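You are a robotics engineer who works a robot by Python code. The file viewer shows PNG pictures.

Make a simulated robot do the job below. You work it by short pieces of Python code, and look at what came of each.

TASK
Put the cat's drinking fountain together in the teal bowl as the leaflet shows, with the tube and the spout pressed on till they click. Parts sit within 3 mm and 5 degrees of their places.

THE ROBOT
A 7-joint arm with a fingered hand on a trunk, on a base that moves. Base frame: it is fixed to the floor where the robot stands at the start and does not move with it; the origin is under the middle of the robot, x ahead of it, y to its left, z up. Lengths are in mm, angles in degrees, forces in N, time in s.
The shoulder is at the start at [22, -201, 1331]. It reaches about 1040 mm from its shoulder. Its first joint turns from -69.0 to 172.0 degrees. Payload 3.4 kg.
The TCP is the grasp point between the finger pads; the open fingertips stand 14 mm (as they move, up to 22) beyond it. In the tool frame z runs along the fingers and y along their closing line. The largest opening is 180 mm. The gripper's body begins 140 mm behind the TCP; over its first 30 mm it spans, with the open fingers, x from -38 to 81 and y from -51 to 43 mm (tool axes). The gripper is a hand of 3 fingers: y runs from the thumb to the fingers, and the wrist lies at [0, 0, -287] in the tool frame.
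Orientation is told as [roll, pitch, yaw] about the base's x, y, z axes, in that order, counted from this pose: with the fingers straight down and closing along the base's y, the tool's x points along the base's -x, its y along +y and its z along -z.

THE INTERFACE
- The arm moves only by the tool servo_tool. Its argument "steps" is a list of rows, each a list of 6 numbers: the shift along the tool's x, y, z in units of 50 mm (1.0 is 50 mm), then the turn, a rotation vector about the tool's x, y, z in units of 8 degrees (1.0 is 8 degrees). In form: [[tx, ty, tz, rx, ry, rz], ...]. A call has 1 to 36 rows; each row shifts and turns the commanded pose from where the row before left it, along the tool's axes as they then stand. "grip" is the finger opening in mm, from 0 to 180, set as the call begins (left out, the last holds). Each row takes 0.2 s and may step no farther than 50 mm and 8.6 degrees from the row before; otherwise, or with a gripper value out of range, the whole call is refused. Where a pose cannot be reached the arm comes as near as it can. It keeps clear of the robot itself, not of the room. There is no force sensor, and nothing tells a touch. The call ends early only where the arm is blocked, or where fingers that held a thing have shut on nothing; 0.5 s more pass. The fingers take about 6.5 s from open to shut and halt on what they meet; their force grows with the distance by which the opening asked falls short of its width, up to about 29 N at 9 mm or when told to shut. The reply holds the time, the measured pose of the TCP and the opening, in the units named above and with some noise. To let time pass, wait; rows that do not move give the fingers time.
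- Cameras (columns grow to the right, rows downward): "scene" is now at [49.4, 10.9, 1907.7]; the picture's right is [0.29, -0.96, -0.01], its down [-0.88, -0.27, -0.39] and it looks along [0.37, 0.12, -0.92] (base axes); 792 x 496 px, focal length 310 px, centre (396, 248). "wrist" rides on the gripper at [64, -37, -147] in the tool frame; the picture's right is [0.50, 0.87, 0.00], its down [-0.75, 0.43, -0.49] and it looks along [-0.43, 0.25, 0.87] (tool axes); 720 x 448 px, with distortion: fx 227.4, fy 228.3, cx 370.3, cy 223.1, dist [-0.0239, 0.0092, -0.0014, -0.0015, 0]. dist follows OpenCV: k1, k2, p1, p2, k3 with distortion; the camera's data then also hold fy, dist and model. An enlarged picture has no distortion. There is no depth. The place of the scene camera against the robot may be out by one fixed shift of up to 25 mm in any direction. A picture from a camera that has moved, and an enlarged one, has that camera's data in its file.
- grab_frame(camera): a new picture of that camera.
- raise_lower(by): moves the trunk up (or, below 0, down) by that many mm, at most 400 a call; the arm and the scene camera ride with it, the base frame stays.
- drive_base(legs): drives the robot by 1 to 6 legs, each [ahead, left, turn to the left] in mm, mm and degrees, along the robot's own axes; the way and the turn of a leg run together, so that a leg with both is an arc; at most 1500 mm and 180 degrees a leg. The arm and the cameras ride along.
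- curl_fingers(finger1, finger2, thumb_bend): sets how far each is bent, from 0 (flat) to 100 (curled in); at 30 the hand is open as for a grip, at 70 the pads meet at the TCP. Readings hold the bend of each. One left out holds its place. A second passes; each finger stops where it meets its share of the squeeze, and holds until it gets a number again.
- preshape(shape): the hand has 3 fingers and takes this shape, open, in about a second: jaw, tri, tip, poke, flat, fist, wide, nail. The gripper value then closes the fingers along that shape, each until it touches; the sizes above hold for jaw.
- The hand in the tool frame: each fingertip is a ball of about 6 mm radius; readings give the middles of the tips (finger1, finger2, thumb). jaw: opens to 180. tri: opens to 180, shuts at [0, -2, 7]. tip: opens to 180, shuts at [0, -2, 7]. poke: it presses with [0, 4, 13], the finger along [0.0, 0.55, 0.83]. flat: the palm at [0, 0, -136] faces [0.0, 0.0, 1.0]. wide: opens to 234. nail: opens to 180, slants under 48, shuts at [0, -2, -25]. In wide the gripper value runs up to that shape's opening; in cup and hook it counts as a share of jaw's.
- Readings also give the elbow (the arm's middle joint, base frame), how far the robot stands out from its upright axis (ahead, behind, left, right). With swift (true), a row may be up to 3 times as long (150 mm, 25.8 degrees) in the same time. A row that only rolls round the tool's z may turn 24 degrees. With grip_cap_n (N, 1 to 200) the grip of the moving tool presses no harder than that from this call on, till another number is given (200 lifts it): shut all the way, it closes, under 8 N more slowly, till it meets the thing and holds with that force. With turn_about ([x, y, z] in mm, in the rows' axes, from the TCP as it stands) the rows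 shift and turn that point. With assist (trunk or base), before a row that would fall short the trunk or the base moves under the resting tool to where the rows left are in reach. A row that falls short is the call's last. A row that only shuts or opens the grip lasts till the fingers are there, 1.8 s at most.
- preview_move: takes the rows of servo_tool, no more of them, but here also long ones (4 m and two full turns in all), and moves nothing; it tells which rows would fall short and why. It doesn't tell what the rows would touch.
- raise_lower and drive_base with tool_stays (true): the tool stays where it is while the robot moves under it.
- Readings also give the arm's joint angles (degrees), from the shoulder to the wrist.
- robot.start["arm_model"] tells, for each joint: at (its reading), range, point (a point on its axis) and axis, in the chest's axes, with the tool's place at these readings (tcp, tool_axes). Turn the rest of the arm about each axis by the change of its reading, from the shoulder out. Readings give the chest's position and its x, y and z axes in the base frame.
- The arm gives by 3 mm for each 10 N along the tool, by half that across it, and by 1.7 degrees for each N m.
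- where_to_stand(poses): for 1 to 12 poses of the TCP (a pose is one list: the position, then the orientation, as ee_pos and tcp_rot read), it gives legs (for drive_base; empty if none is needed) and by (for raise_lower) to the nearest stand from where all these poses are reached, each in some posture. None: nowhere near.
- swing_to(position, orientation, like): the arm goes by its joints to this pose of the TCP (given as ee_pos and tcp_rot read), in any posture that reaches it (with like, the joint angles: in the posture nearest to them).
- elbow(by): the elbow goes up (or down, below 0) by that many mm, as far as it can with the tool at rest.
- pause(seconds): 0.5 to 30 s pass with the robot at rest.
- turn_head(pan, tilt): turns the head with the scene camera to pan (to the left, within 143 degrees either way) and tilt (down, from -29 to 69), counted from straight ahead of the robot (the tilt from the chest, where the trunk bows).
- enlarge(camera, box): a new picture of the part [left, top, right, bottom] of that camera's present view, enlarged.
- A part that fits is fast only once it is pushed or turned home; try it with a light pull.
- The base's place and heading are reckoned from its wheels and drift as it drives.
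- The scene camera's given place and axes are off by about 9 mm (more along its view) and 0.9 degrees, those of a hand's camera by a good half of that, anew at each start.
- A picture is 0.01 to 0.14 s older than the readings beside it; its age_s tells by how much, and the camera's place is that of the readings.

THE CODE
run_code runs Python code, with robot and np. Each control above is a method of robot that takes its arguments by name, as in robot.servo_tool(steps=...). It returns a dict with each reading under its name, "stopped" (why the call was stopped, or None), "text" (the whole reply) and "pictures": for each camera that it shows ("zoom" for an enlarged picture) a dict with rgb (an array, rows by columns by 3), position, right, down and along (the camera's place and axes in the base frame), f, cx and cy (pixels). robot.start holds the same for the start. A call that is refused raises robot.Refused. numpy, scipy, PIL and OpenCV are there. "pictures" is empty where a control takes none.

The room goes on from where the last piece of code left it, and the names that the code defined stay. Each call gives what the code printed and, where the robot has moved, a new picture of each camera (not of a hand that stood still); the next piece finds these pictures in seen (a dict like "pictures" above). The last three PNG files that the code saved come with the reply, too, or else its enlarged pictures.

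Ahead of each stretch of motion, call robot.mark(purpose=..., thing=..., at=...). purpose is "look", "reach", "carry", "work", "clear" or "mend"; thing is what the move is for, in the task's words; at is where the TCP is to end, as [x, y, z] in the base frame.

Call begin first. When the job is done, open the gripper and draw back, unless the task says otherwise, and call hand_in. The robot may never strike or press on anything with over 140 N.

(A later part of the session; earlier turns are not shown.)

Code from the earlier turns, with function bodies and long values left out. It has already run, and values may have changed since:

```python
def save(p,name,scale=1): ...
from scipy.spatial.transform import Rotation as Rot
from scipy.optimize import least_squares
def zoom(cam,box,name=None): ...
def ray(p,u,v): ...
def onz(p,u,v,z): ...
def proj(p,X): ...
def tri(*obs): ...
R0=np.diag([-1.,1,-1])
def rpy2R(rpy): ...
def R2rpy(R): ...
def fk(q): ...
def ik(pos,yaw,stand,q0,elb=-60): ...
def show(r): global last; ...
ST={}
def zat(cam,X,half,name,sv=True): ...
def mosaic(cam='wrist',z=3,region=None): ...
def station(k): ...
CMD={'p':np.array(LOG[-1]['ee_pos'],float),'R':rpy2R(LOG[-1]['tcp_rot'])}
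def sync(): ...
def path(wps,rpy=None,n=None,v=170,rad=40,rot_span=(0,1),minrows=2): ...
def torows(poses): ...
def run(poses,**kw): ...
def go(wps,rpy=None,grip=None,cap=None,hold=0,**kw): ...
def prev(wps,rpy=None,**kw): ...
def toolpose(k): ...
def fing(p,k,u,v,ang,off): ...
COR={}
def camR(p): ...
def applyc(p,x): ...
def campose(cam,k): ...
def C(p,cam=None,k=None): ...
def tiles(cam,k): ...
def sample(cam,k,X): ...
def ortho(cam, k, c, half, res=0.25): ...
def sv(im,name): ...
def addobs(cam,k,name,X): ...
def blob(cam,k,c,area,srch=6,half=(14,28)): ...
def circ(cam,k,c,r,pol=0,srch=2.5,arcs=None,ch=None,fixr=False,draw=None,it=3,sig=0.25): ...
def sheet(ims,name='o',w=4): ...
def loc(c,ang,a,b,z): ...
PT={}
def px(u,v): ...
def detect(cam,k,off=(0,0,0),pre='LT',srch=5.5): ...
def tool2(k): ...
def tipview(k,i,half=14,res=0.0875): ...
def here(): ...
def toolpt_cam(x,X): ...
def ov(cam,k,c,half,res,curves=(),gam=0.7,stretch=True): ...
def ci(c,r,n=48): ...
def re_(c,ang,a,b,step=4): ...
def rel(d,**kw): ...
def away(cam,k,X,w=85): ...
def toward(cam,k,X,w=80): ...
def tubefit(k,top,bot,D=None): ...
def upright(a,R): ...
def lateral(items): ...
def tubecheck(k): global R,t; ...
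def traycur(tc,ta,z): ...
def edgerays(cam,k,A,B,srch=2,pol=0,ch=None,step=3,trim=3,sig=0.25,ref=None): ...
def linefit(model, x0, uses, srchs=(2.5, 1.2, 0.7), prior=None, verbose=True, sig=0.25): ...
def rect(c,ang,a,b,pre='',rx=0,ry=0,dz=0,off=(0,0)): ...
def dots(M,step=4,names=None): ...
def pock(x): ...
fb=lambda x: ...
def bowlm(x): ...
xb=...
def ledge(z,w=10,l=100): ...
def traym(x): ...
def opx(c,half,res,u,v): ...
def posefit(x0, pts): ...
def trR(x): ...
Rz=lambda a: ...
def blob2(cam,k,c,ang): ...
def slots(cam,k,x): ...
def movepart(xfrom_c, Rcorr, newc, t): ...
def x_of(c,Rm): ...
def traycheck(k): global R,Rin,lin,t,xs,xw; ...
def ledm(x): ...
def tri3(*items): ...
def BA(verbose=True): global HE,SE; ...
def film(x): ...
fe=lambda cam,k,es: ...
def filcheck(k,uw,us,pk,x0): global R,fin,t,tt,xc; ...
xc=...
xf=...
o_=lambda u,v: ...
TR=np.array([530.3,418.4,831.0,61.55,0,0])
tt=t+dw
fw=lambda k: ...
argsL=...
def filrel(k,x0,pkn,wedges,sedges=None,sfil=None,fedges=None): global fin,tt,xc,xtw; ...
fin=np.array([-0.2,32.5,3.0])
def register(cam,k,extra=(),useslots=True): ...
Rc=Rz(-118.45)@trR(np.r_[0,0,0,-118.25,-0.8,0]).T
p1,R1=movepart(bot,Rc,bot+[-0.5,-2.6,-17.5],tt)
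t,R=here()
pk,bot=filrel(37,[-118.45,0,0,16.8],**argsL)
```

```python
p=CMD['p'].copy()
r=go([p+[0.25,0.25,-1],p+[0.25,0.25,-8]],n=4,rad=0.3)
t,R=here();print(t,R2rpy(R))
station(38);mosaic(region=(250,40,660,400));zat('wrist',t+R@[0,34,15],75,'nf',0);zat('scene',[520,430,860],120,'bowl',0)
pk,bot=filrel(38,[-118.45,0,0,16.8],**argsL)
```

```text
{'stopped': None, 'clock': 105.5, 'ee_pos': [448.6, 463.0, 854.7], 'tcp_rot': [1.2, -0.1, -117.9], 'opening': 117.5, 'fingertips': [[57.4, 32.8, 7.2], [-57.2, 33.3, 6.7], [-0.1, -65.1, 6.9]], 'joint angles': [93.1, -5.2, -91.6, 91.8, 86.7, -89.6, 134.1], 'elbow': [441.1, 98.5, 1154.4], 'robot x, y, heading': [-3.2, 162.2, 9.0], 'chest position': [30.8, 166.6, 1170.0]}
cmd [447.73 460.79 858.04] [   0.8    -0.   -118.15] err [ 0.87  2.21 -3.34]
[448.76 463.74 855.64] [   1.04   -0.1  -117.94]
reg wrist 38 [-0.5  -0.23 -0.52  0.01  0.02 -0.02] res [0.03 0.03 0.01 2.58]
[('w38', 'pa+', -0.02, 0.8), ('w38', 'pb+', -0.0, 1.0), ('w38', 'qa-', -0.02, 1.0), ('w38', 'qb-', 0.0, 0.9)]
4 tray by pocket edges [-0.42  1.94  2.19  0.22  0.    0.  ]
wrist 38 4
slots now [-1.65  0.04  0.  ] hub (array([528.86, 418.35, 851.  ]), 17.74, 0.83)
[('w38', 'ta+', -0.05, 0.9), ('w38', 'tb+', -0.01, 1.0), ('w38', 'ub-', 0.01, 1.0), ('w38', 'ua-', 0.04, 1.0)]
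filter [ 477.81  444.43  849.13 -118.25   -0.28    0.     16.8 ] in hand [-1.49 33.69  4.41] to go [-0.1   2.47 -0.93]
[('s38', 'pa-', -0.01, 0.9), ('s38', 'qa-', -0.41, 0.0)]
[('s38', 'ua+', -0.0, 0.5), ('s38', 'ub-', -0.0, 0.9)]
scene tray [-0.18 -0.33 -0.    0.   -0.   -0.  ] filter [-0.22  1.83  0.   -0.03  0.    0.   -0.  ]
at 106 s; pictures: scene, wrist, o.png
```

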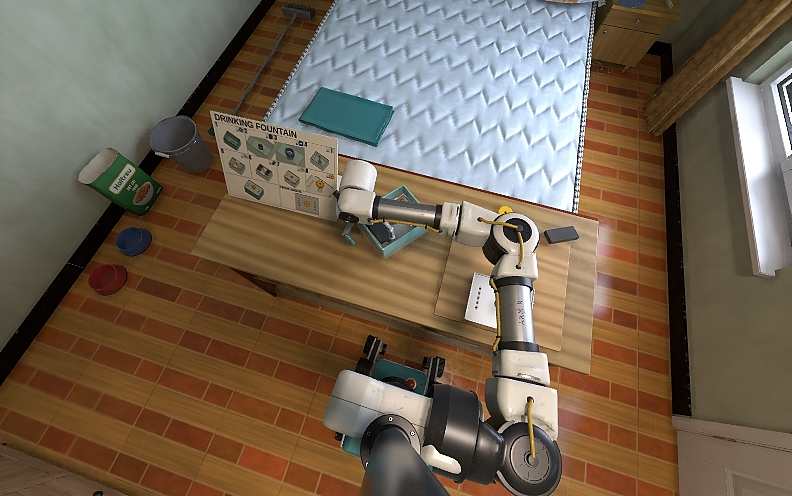

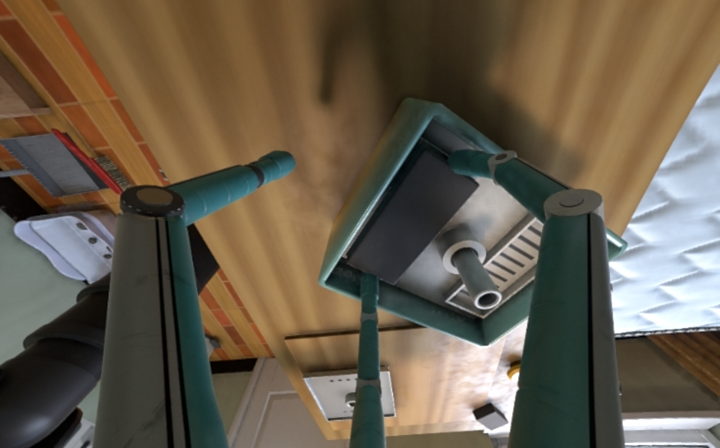

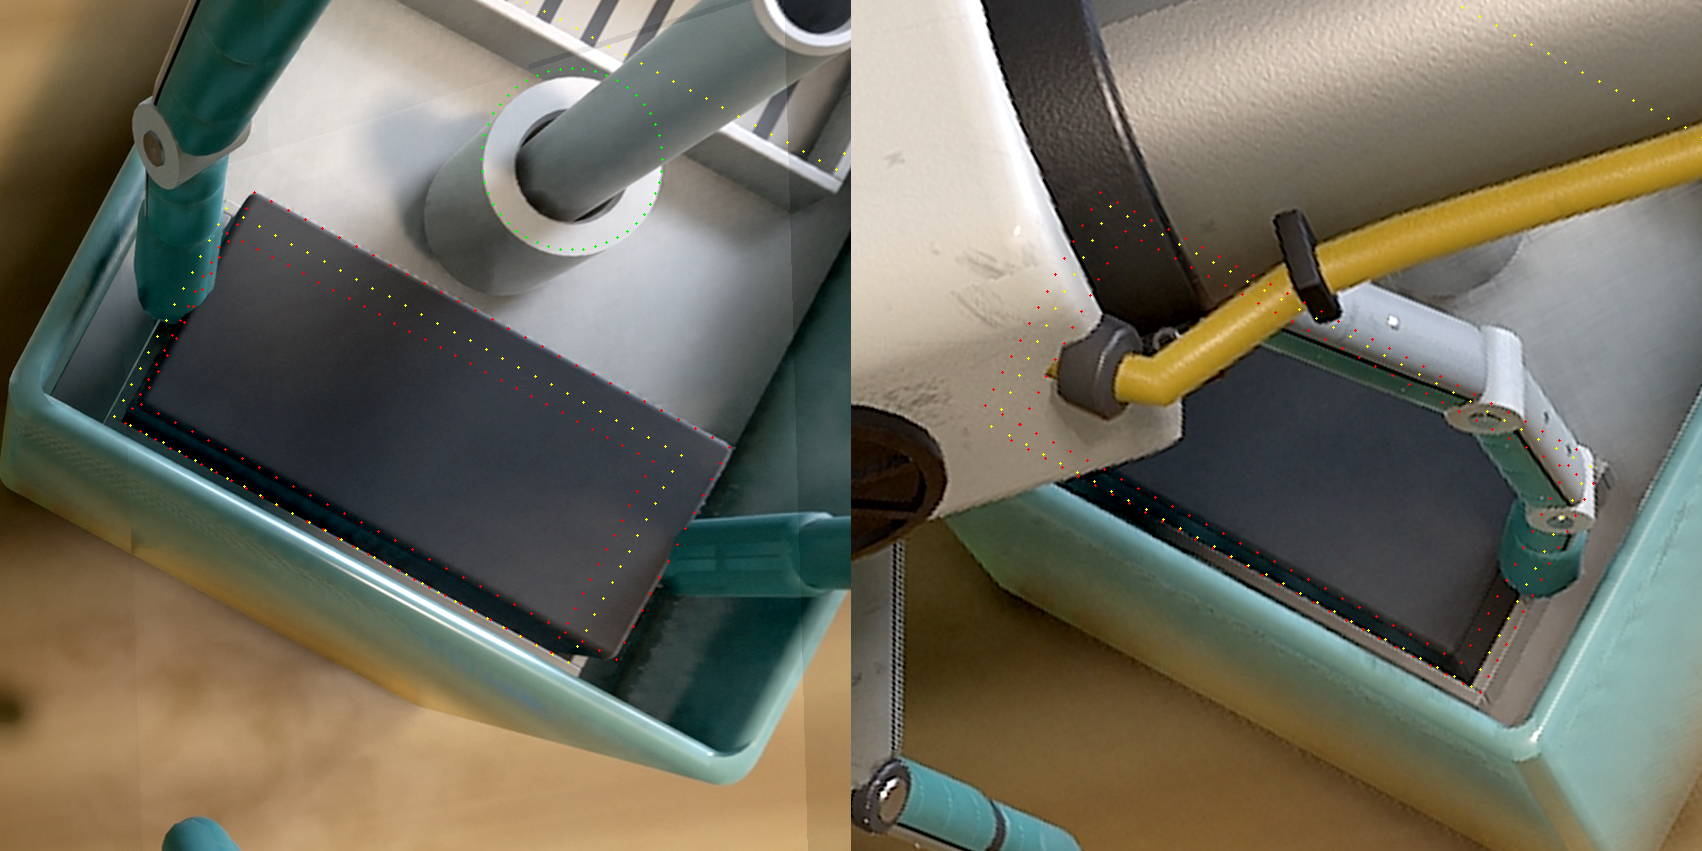

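```python
robot.mark(purpose='clear',thing='first filter',at=[448,461,900])
r=robot.servo_tool(steps=[[0]*6],grip=138);show(r);print(r['bend'])
t,R=here();station(39);zat('wrist',t+R@[0,34,15],75,'nf');zat('wrist',t+R@[60,37,0],22,'f1');zat('wrist',t+R@[-60,37,0],22,'f2');zat('scene',[520,430,860],120,'bowl',0);
```

```text
{'stopped': None, 'clock': 106.8, 'ee_pos': [448.2, 463.2, 854.9], 'tcp_rot': [1.2, -0.1, -117.9], 'opening': 135.6, 'fingertips': [[58.6, 36.6, 8.7], [-57.9, 38.3, 7.6], [0.5, -75.2, 7.3]], 'joint angles': [93.1, -5.2, -91.6, 91.7, 86.7, -89.6, 134.1], 'elbow': [441.1, 98.5, 1154.4], 'robot x, y, heading': [-3.2, 162.2, 9.0], 'chest position': [30.6, 166.8, 1170.0]}
[42.0, 42.0, 40.0]
at 107 s; pictures: scene, wrist, w39_nf.png, w39_f1.png, w39_f2.png
```

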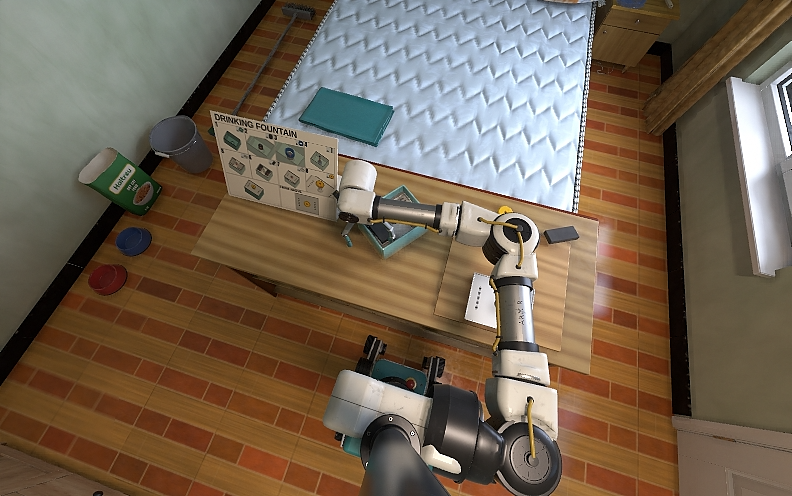

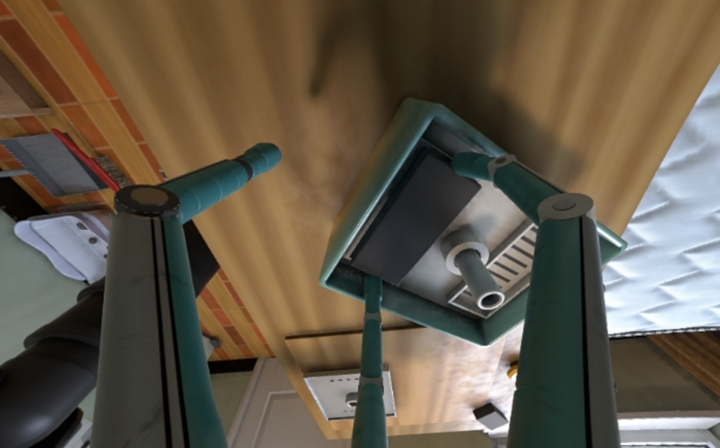

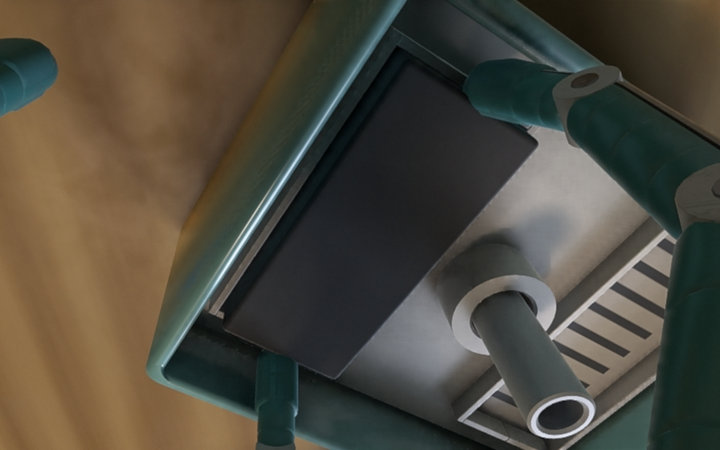

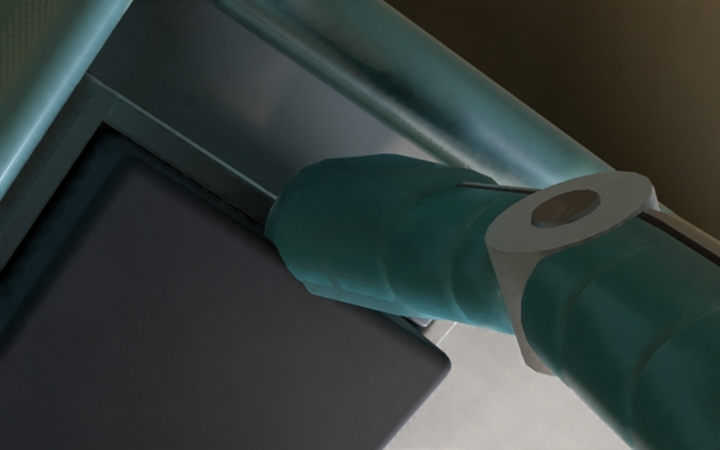

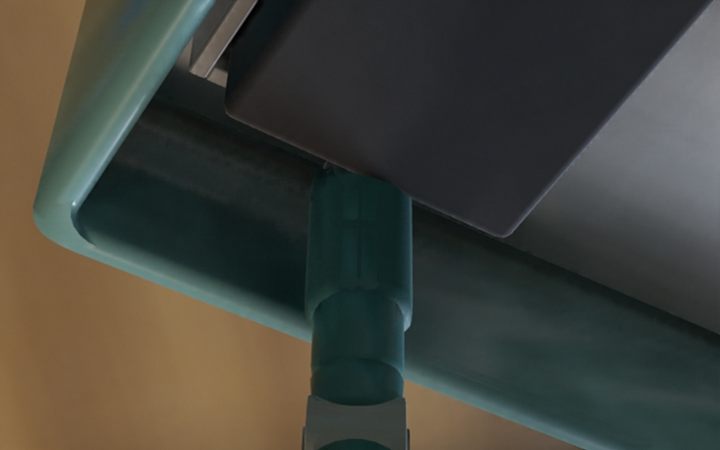

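```python
mosaic(region=(250,40,660,400))
for k in (38,39):
    COR.pop(('wrist',k),None)
    g=TR[:3]+[0.5,0.2,20.5]+(np.array([2.5,-1.3,0]) if k==39 else 0)
    print(k,ST[k]['wrist']['position'],circ('wrist',k,g,18,pol=-1,srch=2),circ('wrist',k,g+[0,0,45],8.7,pol=-1,srch=2))
    print(linefit(bowlm,xb,[('wrist',k,'o'+e,0) for e in ['a+','b-','a-']],srchs=(2.5,1.2,0.7),prior=np.array([5,5,2,.01,2,.01,.01])))
sv(np.hstack([ov('wrist',k,[510,430,850],115,0.28,[dots(traym(TR),names=['p','q']),ci(TR[:3]+[0,0,20],18)],gam=0.6) for k in(38,39)]),'o')
```

```text
38 [ 443.8  537.4 1001.4] (array([530.31, 418.72, 851.5 ]), 18.01, 0.83) (array([529.99, 419.14, 896.5 ]), 8.66, 0.9)
[('w38', 'oa+', -0.02, 0.7), ('w38', 'ob-', 0.0, 1.0), ('w38', 'oa-', 0.02, 1.0)]
[530.64 418.2  -28.16 861.42 193.75 152.88   4.5 ]
39 [ 443.4  537.7 1001.6] (array([533.05, 417.59, 851.5 ]), 18.01, 0.83) (array([532.17, 418.49, 896.5 ]), 8.61, 0.9)
[('w39', 'oa+', 0.01, 0.8), ('w39', 'ob-', 0.01, 0.9), ('w39', 'oa-', 0.01, 1.0)]
[530.64 418.12 -28.17 861.42 193.79 152.88   4.5 ]
at 107 s; pictures: o.png
```

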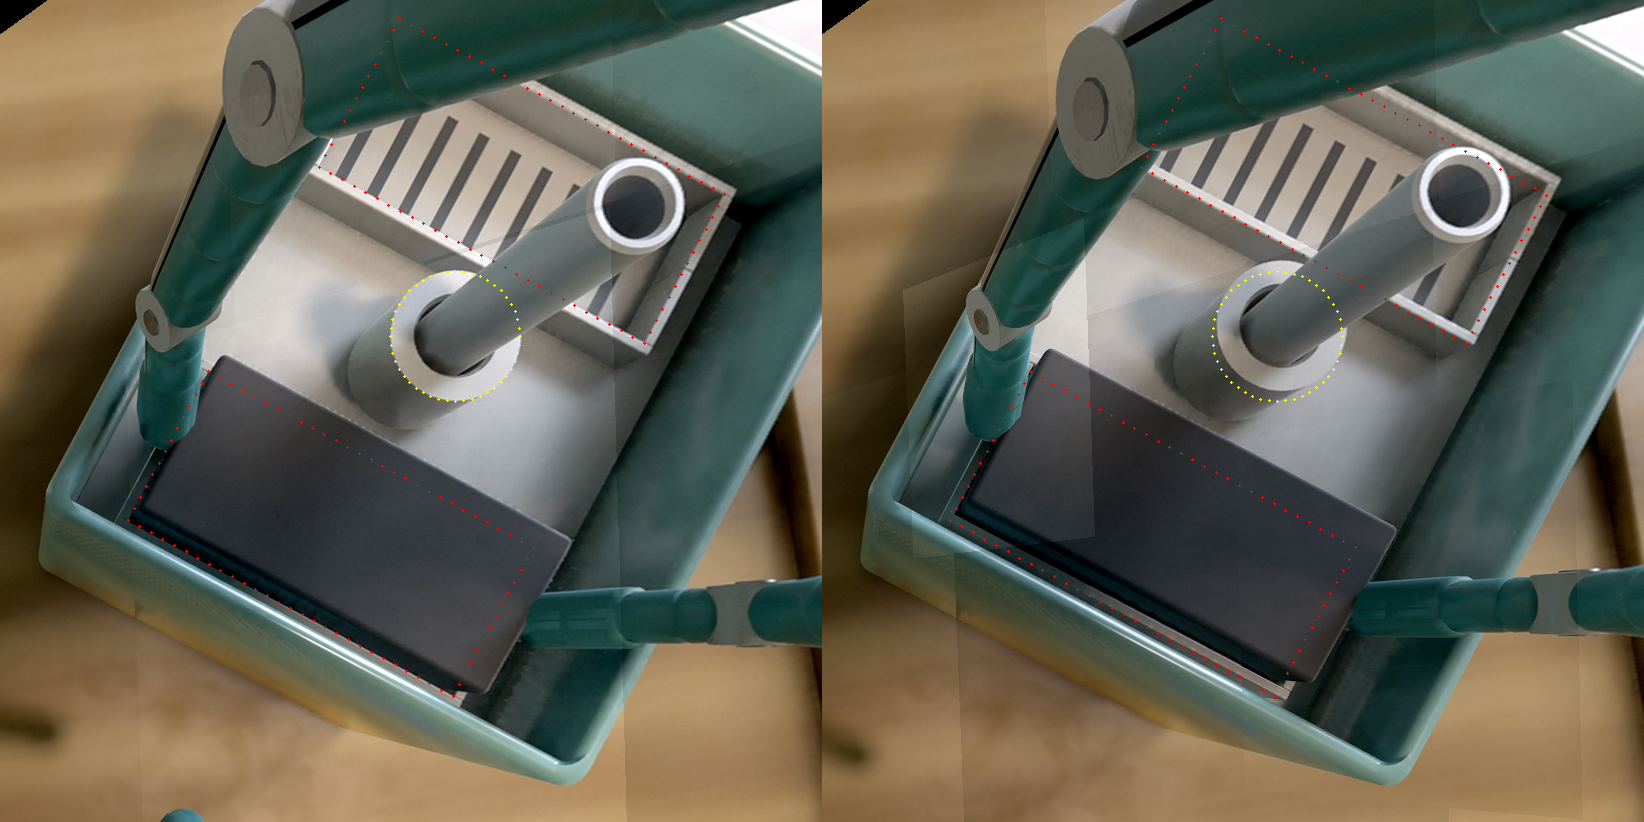

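```python
p=CMD['p'].copy();d=np.array([-np.cos(np.radians(28.3)),np.sin(np.radians(28.3)),0])*4.6
robot.mark(purpose='mend',thing='filter tray',at=[float(v) for v in p+d])
r=go([p+d],n=2,hold=8)
t,R=here();station(40);zat('wrist',t+R@[0,34,15],75,'nf');mosaic(region=(250,40,660,400));zat('scene',[520,430,860],120,'bowl',0)
for k in (40,):
    g=TR[:3]+[0.5,0.2,20.5]
    print(k,circ('wrist',k,g,18,pol=-1,srch=2.5),circ('wrist',k,g+[0,0,45],8.7,pol=-1,srch=2.5))
    print(linefit(bowlm,xb,[('wrist',k,'o'+e,0) for e in ['a+','b-','a-']],srchs=(2.5,1.2,0.7),prior=np.array([5,5,2,.01,2,.01,.01])))
sv(np.hstack([ov('wrist',k,[510,430,850],115,0.28,[dots(traym(TR),names=['p','q']),ci(TR[:3]+[0,0,20],18)],gam=0.6) for k in(39,40)]),'o')
```

```text
{'stopped': None, 'clock': 109.0, 'ee_pos': [444.3, 462.0, 854.6], 'tcp_rot': [1.2, -0.1, -117.9], 'opening': 137.8, 'fingertips': [[63.8, 36.9, 8.3], [-63.9, 37.8, 8.0], [0.5, -75.2, 7.3]], 'joint angles': [93.1, -5.4, -91.6, 92.2, 86.7, -89.7, 134.7], 'elbow': [445.5, 98.2, 1154.7], 'robot x, y, heading': [-3.2, 162.2, 9.0], 'chest position': [30.7, 166.6, 1170.0]}
cmd [443.68 462.97 858.04] [   0.8    -0.   -118.15] err [ 0.62 -0.97 -3.44]
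40 (array([531.8 , 418.92, 851.5 ]), 17.91, 0.83) (array([529.94, 420.36, 896.5 ]), 8.59, 0.92)
[('w40', 'oa+', -0.01, 0.7), ('w40', 'ob-', -0.01, 1.0), ('w40', 'oa-', 0.01, 0.9)]
[530.79 419.58 -28.31 861.42 192.7  152.88   4.5 ]
at 109 s; pictures: scene, wrist, w40_nf.png, o.png
```

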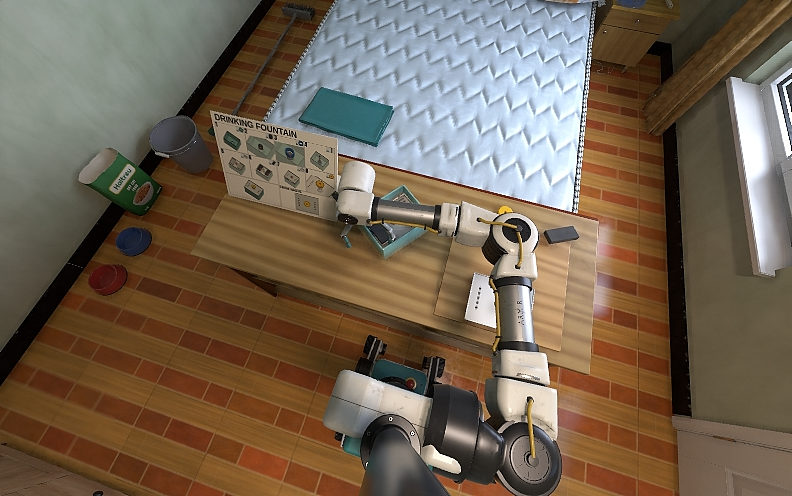

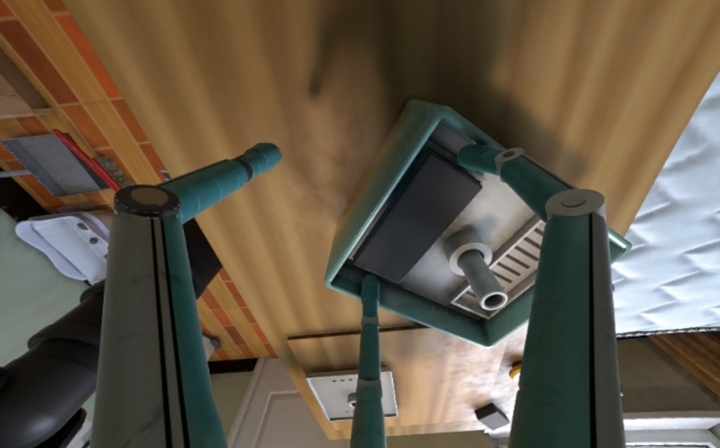

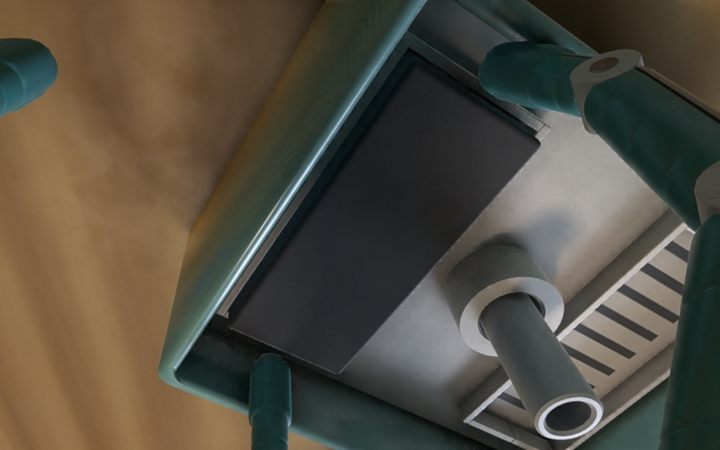

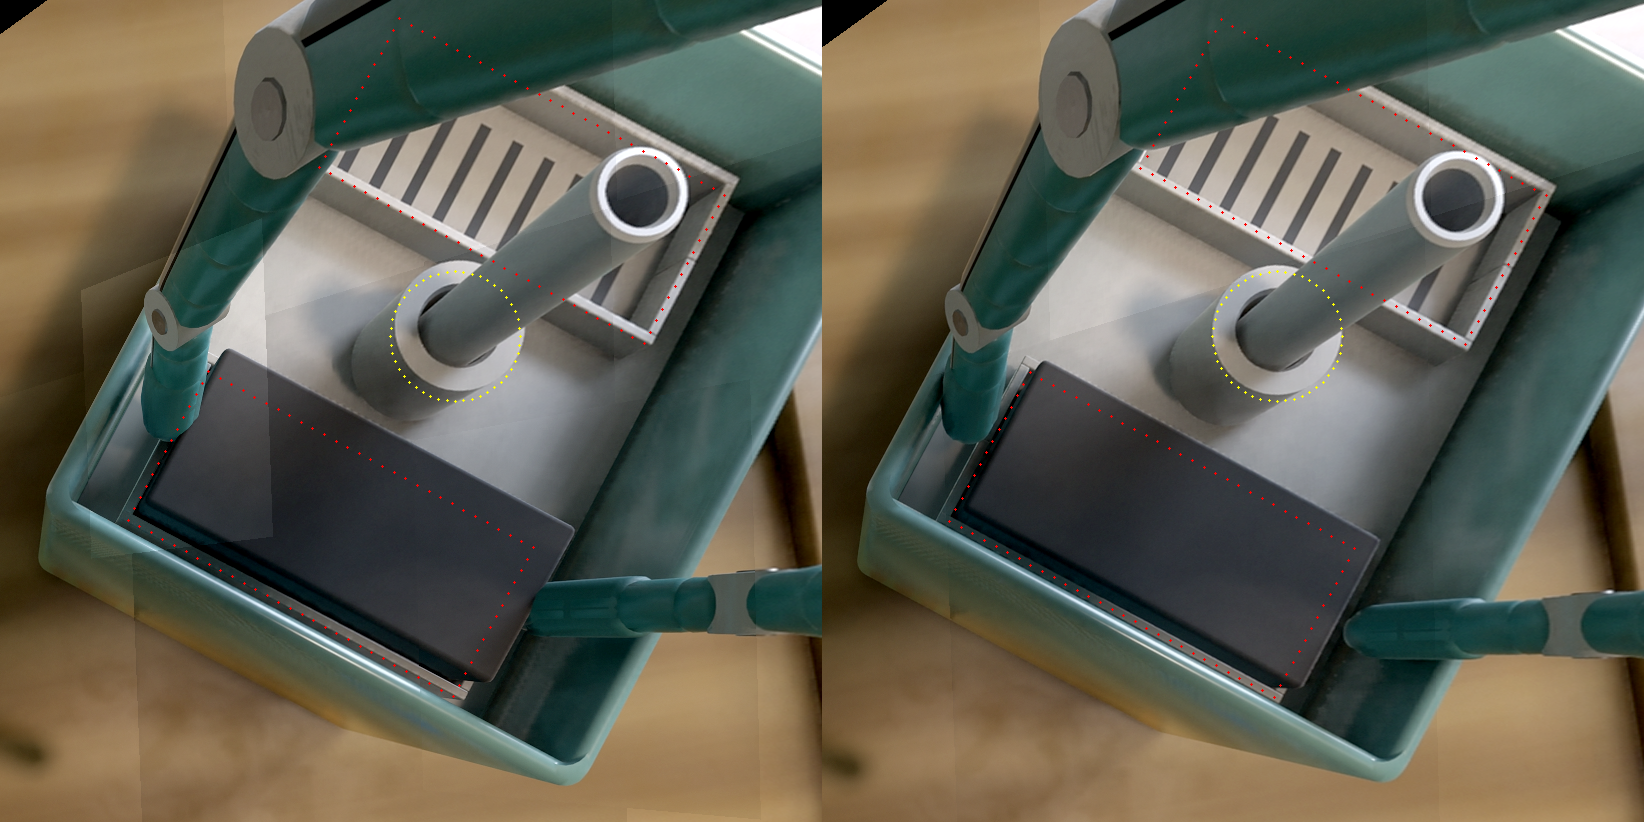

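```python
zat('scene',xf[:3],70,'ff',0);zat('scene',PT['spout'],30,'spout',0);zat('scene',PT['L12'],60,'lid',0);detect('scene',40)
xf2=linefit(film,np.r_[763.3,-122.8,786.1,-52.2,-6.8,4.0,16.8],fe('scene',40,['ta+','tb+','ua-','ub-']),prior=np.array([5,5,.01,5,.3,.3,.01]));print(xf2)
Rf=trR(xf2)@R0;g2=xf2[:3]-Rf@[-0.3,34.6,3.4];tg=g2-Rf@[0,0,25];print(g2,tg,R2rpy(Rf))
CMD['p']=CMD['p']+[0.7,0.5,-2.8]
p=CMD['p'].copy();wp=[[p[0],p[1],965],[p[0]+110,p[1]-230,960],tg-Rf@[0,0,70],tg]
prev(wp,R2rpy(Rf),rad=[35,80,35],rot_span=(0.2,0.92))
robot.mark(purpose='reach',thing='second filter',at=[float(v) for v in g2])
r=go(wp,R2rpy(Rf),rad=[35,80,35],rot_span=(0.2,0.95),v=165,grip=134)
t,R=here();print(t,R2rpy(R))
station(41);zat('wrist',xf2[:3],70,'ff');zat('scene',[545,425,850],120,'bowl');zat('scene',xf2[:3],70,'ff',0);zat('wrist',PT['spout'],30,'spout',0);mosaic('scene',5,(330,170,600,345));detect('scene',41)
x=linefit(film,xf2,fw(41),prior=np.array([5,5,1.5,5,.3,.3,.01]),srchs=(2.5,1.0,0.7));print(x,R.T@(x[:3]-t))
sheet([ov(cam,41,xf2[:3],75,0.25,[dots(film(x_))]) for cam,x_ in [('scene',xf2),('wrist',x)]],'o2')
```

```text
scene 40 ['L10', 'L11', 'L12', 'L13', 'L14']
[('s40', 'ta+', -0.0, 1.0), ('s40', 'tb+', -0.05, 1.0), ('s40', 'ua-', -0.0, 1.0), ('s40', 'ub-', 0.05, 1.0)]
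[ 763.39 -122.98  786.1   -52.28   -6.88    3.96   16.8 ]
[ 736.67 -143.92  793.62] [ 740.08 -143.44  818.38] [ -6.88   3.96 -52.28]
every row is in reach
fingertips at the last pose, as now bent (base frame): [[728.0, -71.0, 812.0], [807.0, -172.0, 804.0], [680.0, -190.0, 822.0]]
{'stopped': None, 'clock': 115.4, 'ee_pos': [738.8, -144.7, 820.2], 'tcp_rot': [-6.7, 3.9, -52.4], 'opening': 133.7, 'fingertips': [[62.0, 36.6, 7.1], [-63.4, 36.0, 7.1], [-0.2, -72.8, 7.2]], 'joint angles': [88.1, 42.8, -85.2, 62.3, 87.7, -94.4, -9.5], 'elbow': [411.2, -215.3, 1131.0], 'robot x, y, heading': [-3.2, 162.2, 9.0], 'chest position': [32.8, 161.8, 1169.9]}
cmd [ 740.08 -143.44  818.38] [ -6.88   3.96 -52.28] err [-1.28 -1.26  1.82]
[ 737.88 -143.39  820.48] [ -6.71   3.82 -52.28]
scene 41 ['L00', 'L01', 'L02', 'L03', 'L04', 'L10', 'L11', 'L12', 'L13', 'L14']
[('w41', 'ta+', -0.0, 1.0), ('w41', 'tb+', 0.0, 1.0), ('w41', 'ub-', -0.0, 1.0), ('w41', 'ta-', -0.0, 0.9)]
[ 764.27 -123.1   785.22  -52.31   -6.74    3.76   16.8 ] [-2.45 37.18 31.05]
at 115 s; pictures: scene, wrist, w41_ff.png, s41_bowl.png, o2.png
```

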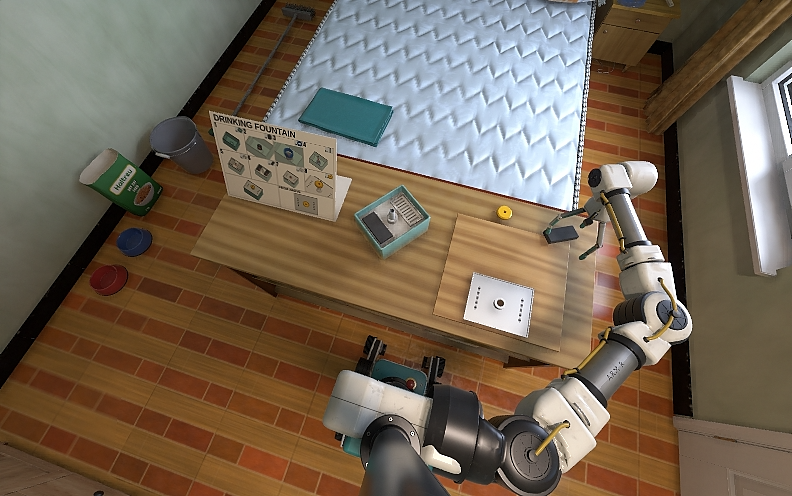

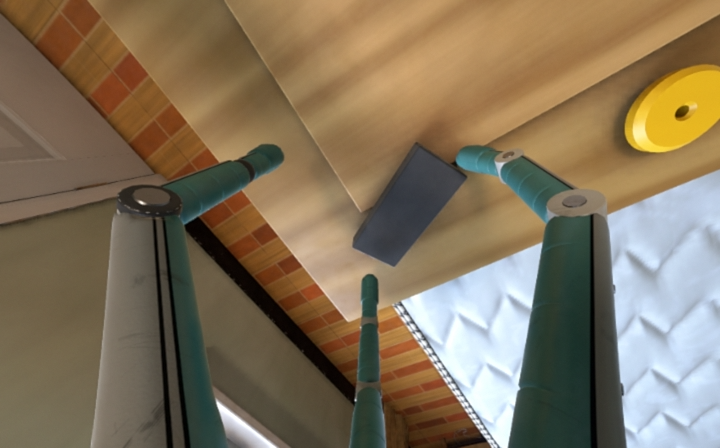

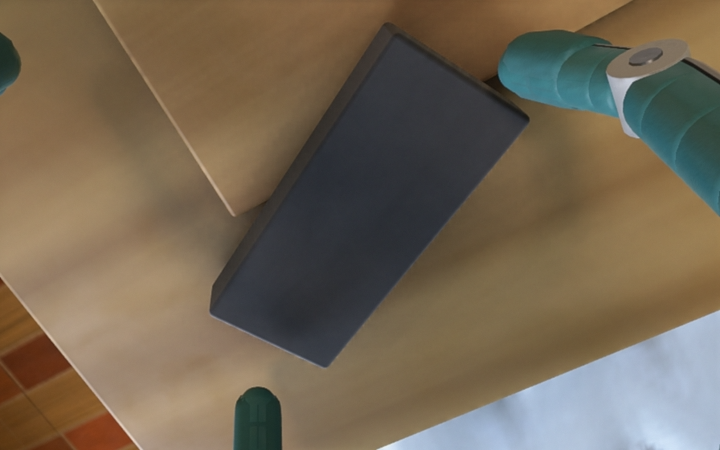

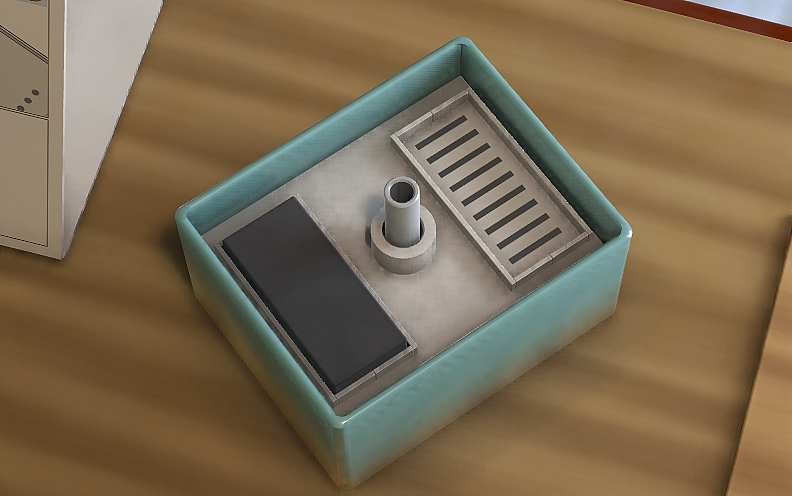

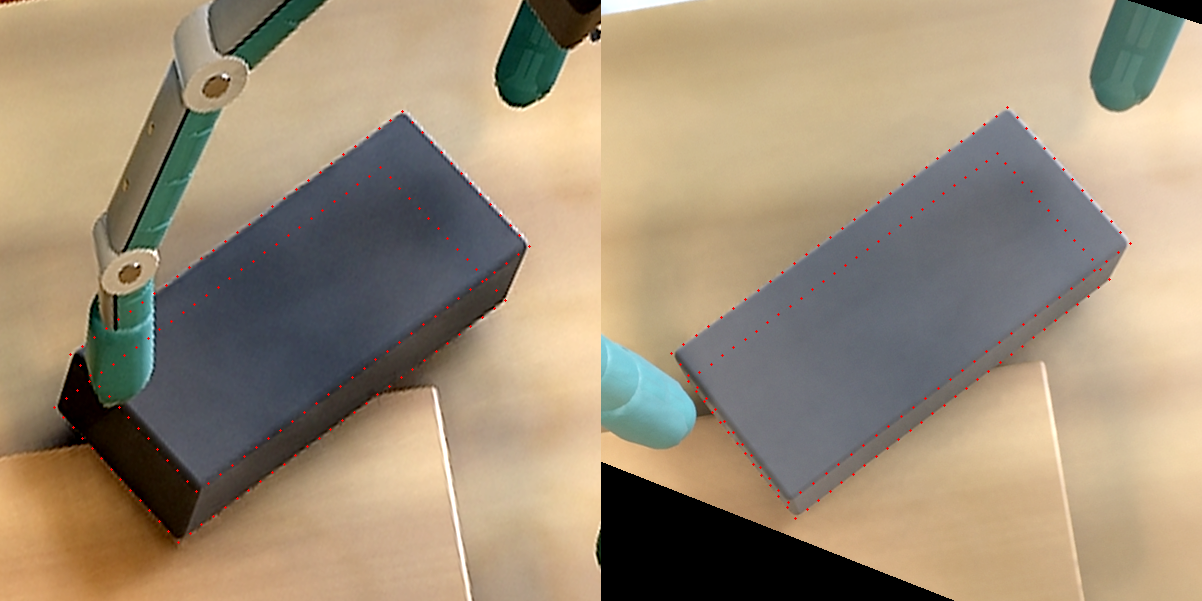

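```python
sl=slots('scene',41,TR+[1.2,-0.6,0,0,0,0]);print(np.mean([p_[2]-(TR[:3]+trR(TR)@p_[3]) for p_ in sl],0))
x_=linefit(traym,TR+[1.2,-0.6,0,0,0,0],[('scene',41,e,1) for e in('qa+','qb-','qa-','qb+','pa-')],srchs=(0.8,0.5),prior=np.array([2,2,.01,1,.01,.01]));print(x_)
sl33=slots('scene',33,TR);print(np.mean([p_[2]-(TR[:3]+trR(TR)@p_[3]) for p_ in sl33 if p_[3][1]<0],0))
p=CMD['p'].copy();p1=p+R@[-1.85,2.4,27.5]
r=go([p1-R@[0,0,18],p1],grip=141,n=5,rad=4)
r=robot.servo_tool(steps=[[0]*6],grip=118,grip_cap_n=8);show(r)
t,R=here();station(42);zat('wrist',t+R@[0,34,5],75,'ff')
x=linefit(film,np.r_[t+R@[-0.3,34.6,3.4],x[3:]],fw(42),prior=np.array([5,5,1,5,1,.1,.01]),srchs=(2,1.0,0.7));print(x,R.T@(x[:3]-t),R2rpy(R))
```

```text
scene 41 9
[ 1.5  -0.29  0.  ]
[('s41', 'qa+', -0.04, 1.0), ('s41', 'qb-', -0.1, 1.0), ('s41', 'qa-', 0.11, 1.0), ('s41', 'qb+', 0.01, 1.0), ('s41', 'pa-', -0.0, 1.0)]
[531.47 417.53 831.    61.8   -0.    -0.  ]
scene 33 18
[-0.17  0.34  0.  ]
{'stopped': None, 'clock': 117.0, 'ee_pos': [738.9, -144.4, 793.7], 'tcp_rot': [-6.7, 3.9, -52.4], 'opening': 141.4, 'fingertips': [[66.3, 38.0, 8.6], [-66.5, 38.1, 7.6], [0.8, -76.8, 7.4]], 'joint angles': [85.7, 42.2, -85.1, 61.0, 86.8, -92.2, -10.1], 'elbow': [414.0, -213.9, 1118.2], 'robot x, y, heading': [-3.2, 162.2, 9.0], 'chest position': [32.8, 161.8, 1169.9]}
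cmd [ 739.43 -143.96  790.73] [ -6.88   3.96 -52.28] err [-0.53 -0.44  2.97]
{'stopped': None, 'clock': 119.2, 'ee_pos': [738.9, -144.3, 793.8], 'tcp_rot': [-6.7, 3.9, -52.4], 'opening': 121.5, 'fingertips': [[58.7, 34.4, 7.3], [-59.6, 35.8, 6.9], [-0.4, -64.7, 8.3]], 'joint angles': [85.7, 42.2, -85.1, 61.1, 86.8, -92.2, -10.1], 'elbow': [414.0, -213.9, 1118.2], 'robot x, y, heading': [-3.2, 162.2, 9.0], 'chest position': [32.8, 161.8, 1169.9]}
[('w42', 'ta+', 0.0, 0.8), ('w42', 'tb+', 0.0, 1.0), ('w42', 'ub-', -0.0, 1.0), ('w42', 'ta-', -0.04, 0.9)]
[ 764.64 -124.21  785.44  -52.23   -5.75    3.81   16.8 ] [-1.27 33.53  4.24] [ -6.77   3.82 -52.23]
at 119 s; pictures: scene, wrist, w42_ff.png
```

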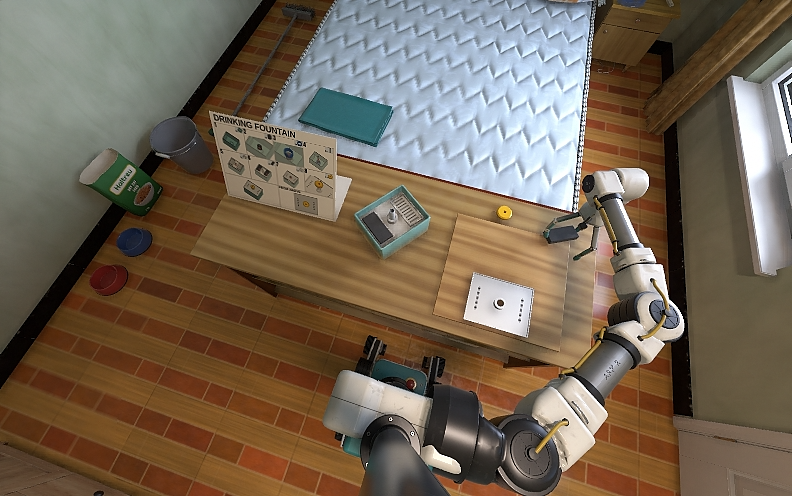

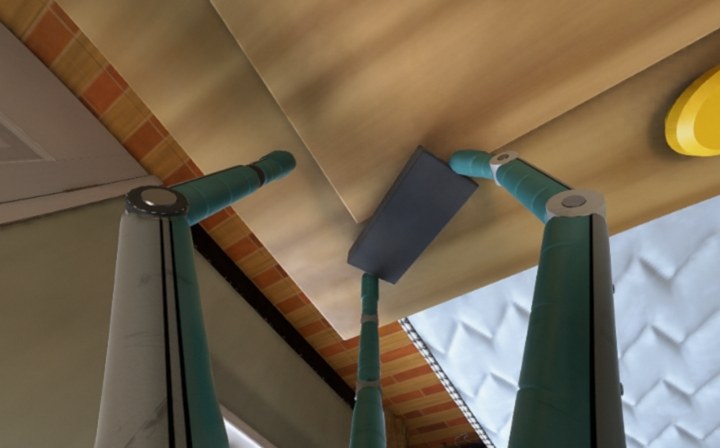

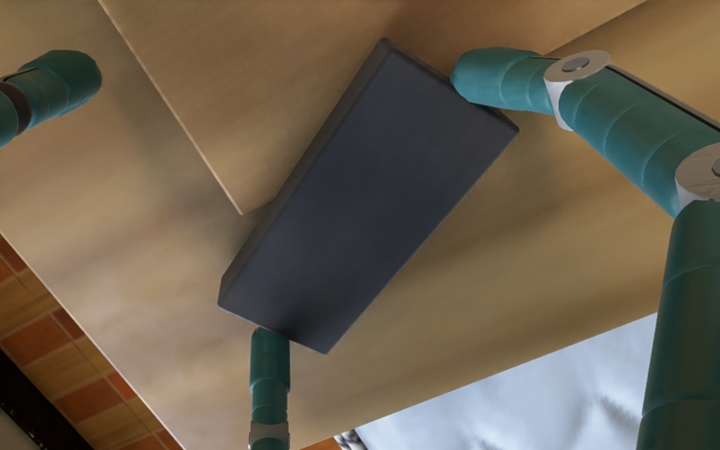

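```python
TR=np.array([531.7,417.7,831.0,61.8,0,0]);pk=TR[:3]+trR(TR)@[0,-59.9,0]
CMD['p']=np.array([739.,-144.2,793.7])
tg=np.r_[pk[:2],884]-rpy2R([0,0,61.8])@[-0.8,31.8,0]
p=CMD['p'].copy();wp=[[p[0]+5,p[1]+3,885],[tg[0]+3,tg[1]-20,935],tg]
prev(wp,61.8,rad=[45,25],rot_span=(0.06,0.85))
robot.mark(purpose='carry',thing='second filter',at=[float(tg[0]),float(tg[1]),856])
r=go(wp,61.8,rad=[45,25],rot_span=(0.06,0.85),v=150)
t,R=here();print(t,R2rpy(R))
station(43);mosaic(region=(250,40,660,400));zat('wrist',t+R@[0,34,15],75,'nf');zat('scene',[555,415,855],120,'bowl');zat('scene',PT['L12'],60,'lid',0);detect('scene',43)
x2=[*(t+R@[-0.8,31.8,4]),61.8,0,0,16.8]
sv(np.hstack([ov(cam,43,[575,393,865],100,0.25,[dots(film(x2)),dots(traym(TR),names=['p','q']),ci(TR[:3]+[0,0,20],18)],gam=0.6) for cam in('wrist','scene')]),'o')
```

```text
every row is in reach
fingertips at the last pose, as now bent (base frame): [[554.0, 338.0, 874.0], [610.0, 442.0, 874.0], [669.0, 343.0, 874.0]]
{'stopped': None, 'clock': 125.7, 'ee_pos': [612.0, 373.6, 882.4], 'tcp_rot': [-0.4, 0.0, 61.7], 'opening': 119.3, 'fingertips': [[58.2, 33.5, 7.5], [-58.2, 32.8, 7.2], [-0.4, -64.7, 8.3]], 'joint angles': [92.1, 3.8, -85.0, 77.0, 85.1, -94.1, -69.8], 'elbow': [457.1, 35.9, 1148.7], 'robot x, y, heading': [-3.2, 162.1, 9.0], 'chest position': [32.5, 165.2, 1170.3]}
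cmd [612.14 373.66 884.  ] [ 0.   0.  61.8] err [-0.14 -0.06 -1.6 ]
[612.41 372.2  882.38] [-0.46 -0.02 61.77]
scene 43 ['L10', 'L11', 'L12', 'L13', 'L14']
at 126 s; pictures: scene, wrist, w43_nf.png, s43_bowl.png, o.png
```

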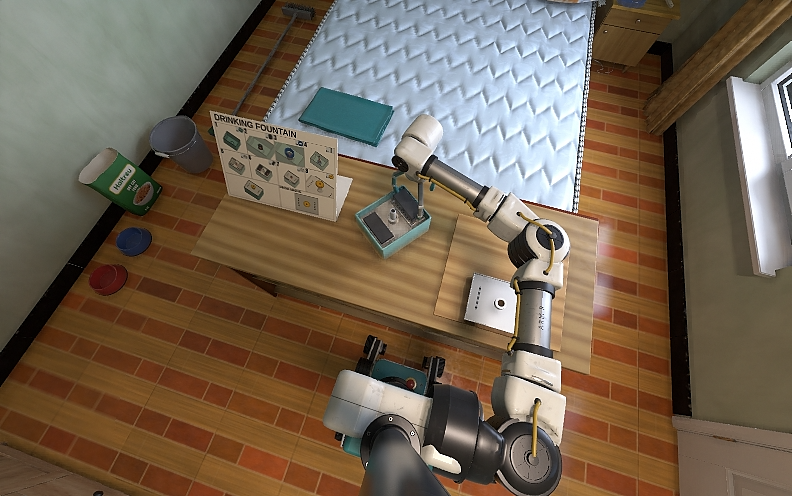

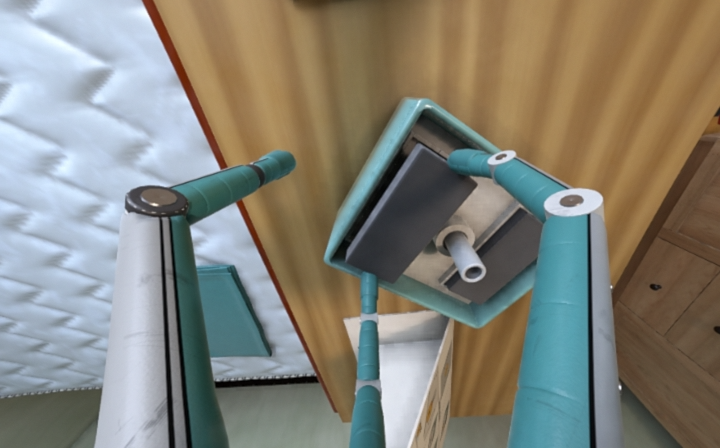

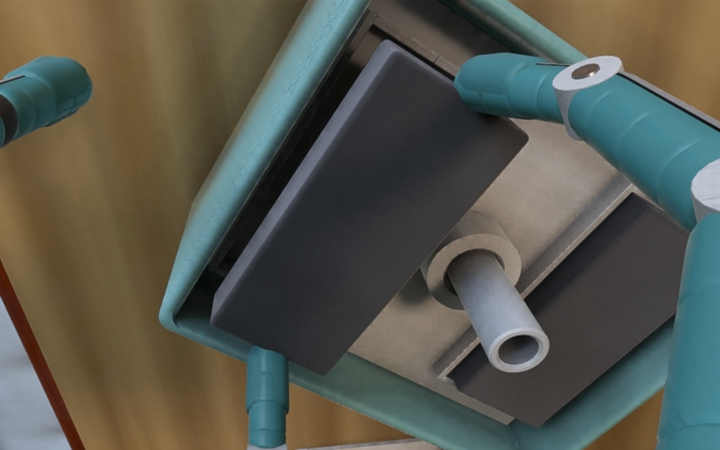

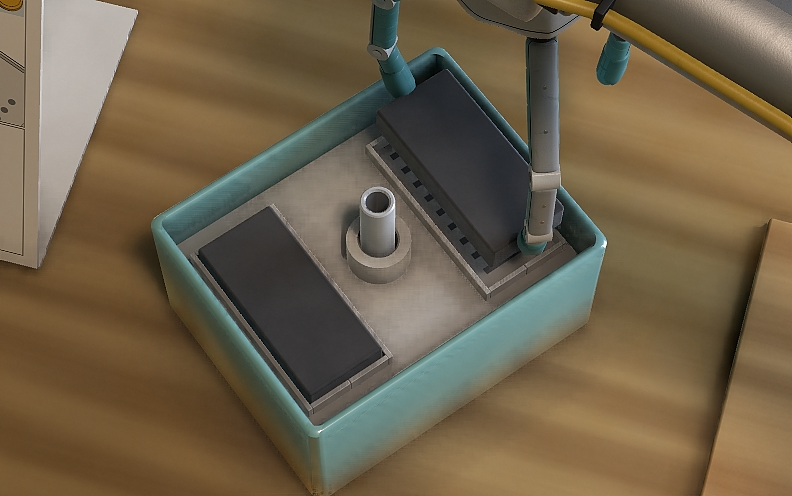

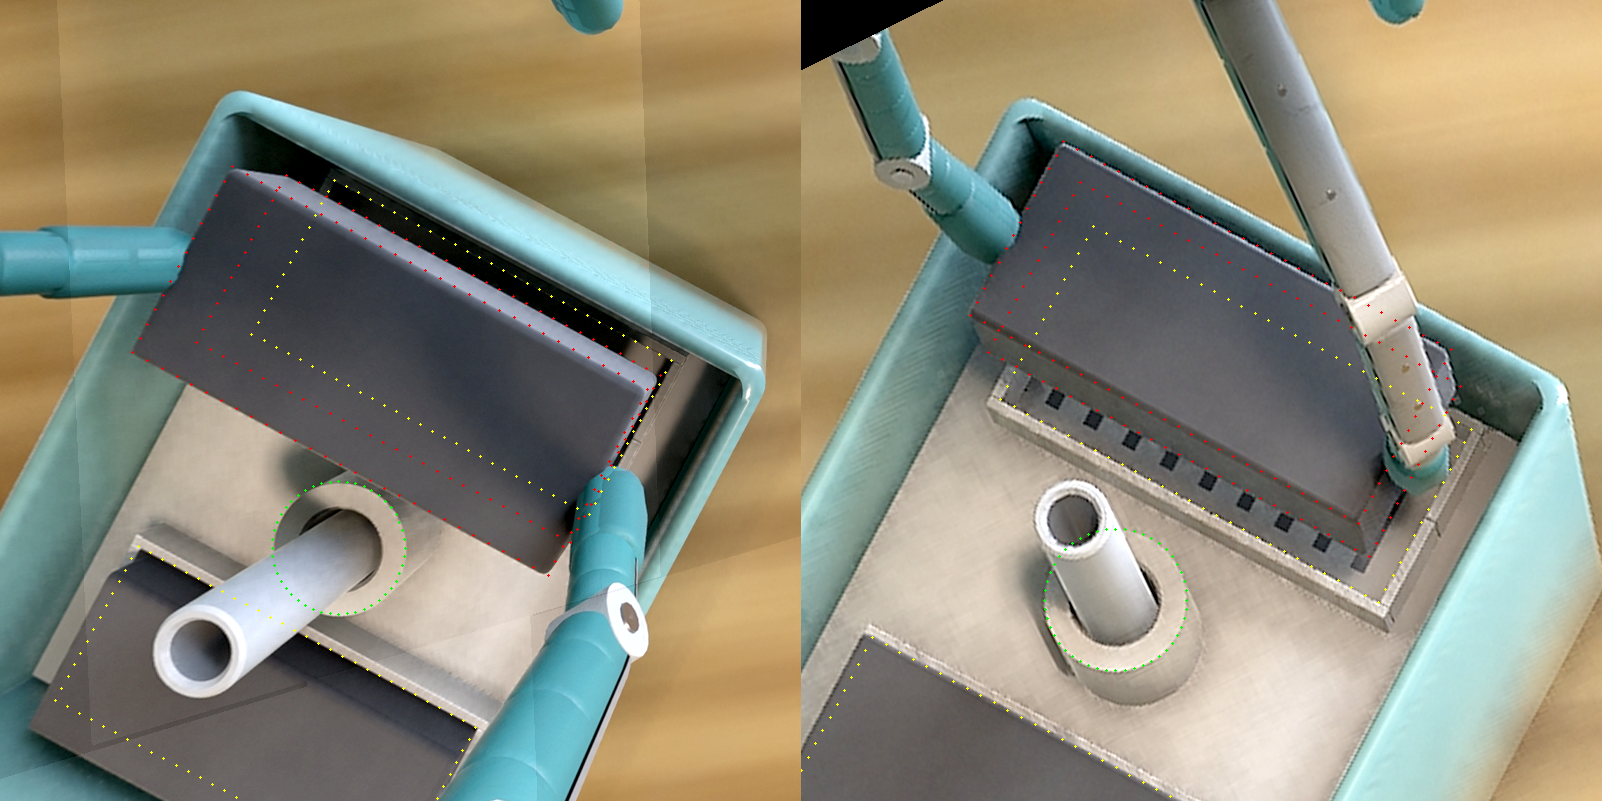

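```python
def rel2(k,x0):
    global xc,tt,bot
    hw=circ('wrist',k,TR[:3]+[0,0,20],18,pol=0,srch=1.8,arcs=[(-170,100)]);hs=circ('scene',k,TR[:3]+[0,0,20],18,pol=-1,srch=0.8,arcs=[(60,300)]);print('hub',hw,hs)
    xts=linefit(traym,TR,[('scene',k,'qb+',1),('scene',k,'pa-',1),('scene',k,'qa-',1)],srchs=(0.8,0.5),prior=np.array([2,2,.01,.3,.01,.01]));print('scene tray',xts-TR)
    dz=(18-hw[1])/18*(campose('wrist',k)[0][2]-851)
    for cam,h in(('wrist',hw),('scene',hs)):
        o,Rm=campose(cam,k);sh=TR[:3]+[0,0,20]-h[0]
        if cam=='wrist':sh=sh+(o-h[0])/(o[2]-h[0][2])*dz*0.7;tt=t+sh
        COR[(cam,k)]=(o+sh,Rm)
    uw=[('wrist',k,'ta+',0),('wrist',k,'tb+',1),('wrist',k,'ub-',-1)];us=[('scene',k,'ta+',0),('scene',k,'ub+',0),('scene',k,'tb-',-1)]
    xc=linefit(film,np.r_[tt+R@fin,x0],uw,srchs=(1.0,0.6),prior=np.array([5,5,.3,5,1,.01,.01]));print('w',xc)
    xs_=linefit(film,xc,us,srchs=(1.0,0.6),prior=np.array([5,5,.01,5,.01,.01,.01]));print('s',xs_)
    xc=linefit(film,xc,uw+us,srchs=(1.0,0.6),prior=np.array([5,5,1,5,1,.3,.01]));bot=xc[:3]+trR(xc)@[0,0,-17.2];print(xc,'to go',pk-bot,R.T@(xc[:3]-tt))
    sv(np.hstack([ov(cam,k,[pk[0],pk[1],850],85,0.2,[dots(film(xc)),dots(traym(TR),names=['p','q']),ci(TR[:3]+[0,0,20],18)],gam=0.6) for cam in('wrist','scene')]),'o')
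fin=np.array([-0.8,31.8,4.0]);rel2(43,[61.8,0.5,0,16.8])
```

```text
hub (array([531.24, 417.31, 851.  ]), 18.0, 0.93) (array([531.51, 417.86, 851.  ]), 17.98, 0.92)
[('s43', 'qb+', 0.0, 1.0), ('s43', 'pa-', -0.0, 1.0), ('s43', 'qa-', 0.0, 1.0)]
scene tray [-0.33 -0.13 -0.   -0.04  0.    0.  ]
[('w43', 'ta+', 0.01, 0.9), ('w43', 'tb+', 0.04, 0.9), ('w43', 'ub-', -0.0, 1.0)]
w [585.19 388.68 878.14  61.7    0.3   -0.    16.8 ]
[('s43', 'ta+', 0.01, 1.0), ('s43', 'ub+', 0.09, 0.9), ('s43', 'tb-', -0.06, 1.0)]
s [585.12 388.71 878.14  61.44   0.3   -0.    16.8 ]
[('w43', 'ta+', -0.01, 0.9), ('w43', 'tb+', 0.01, 0.9), ('w43', 'ub-', 0.0, 1.0), ('s43', 'ta+', 0.01, 1.0), ('s43', 'ub+', 0.1, 0.9), ('s43', 'tb-', -0.06, 1.0)]
[585.06 388.58 878.06  61.57   0.1   -0.28  16.8 ] to go [ -0.58   0.73 -29.87] [-0.93 32.1   4.06]
at 126 s; pictures: o.png
```

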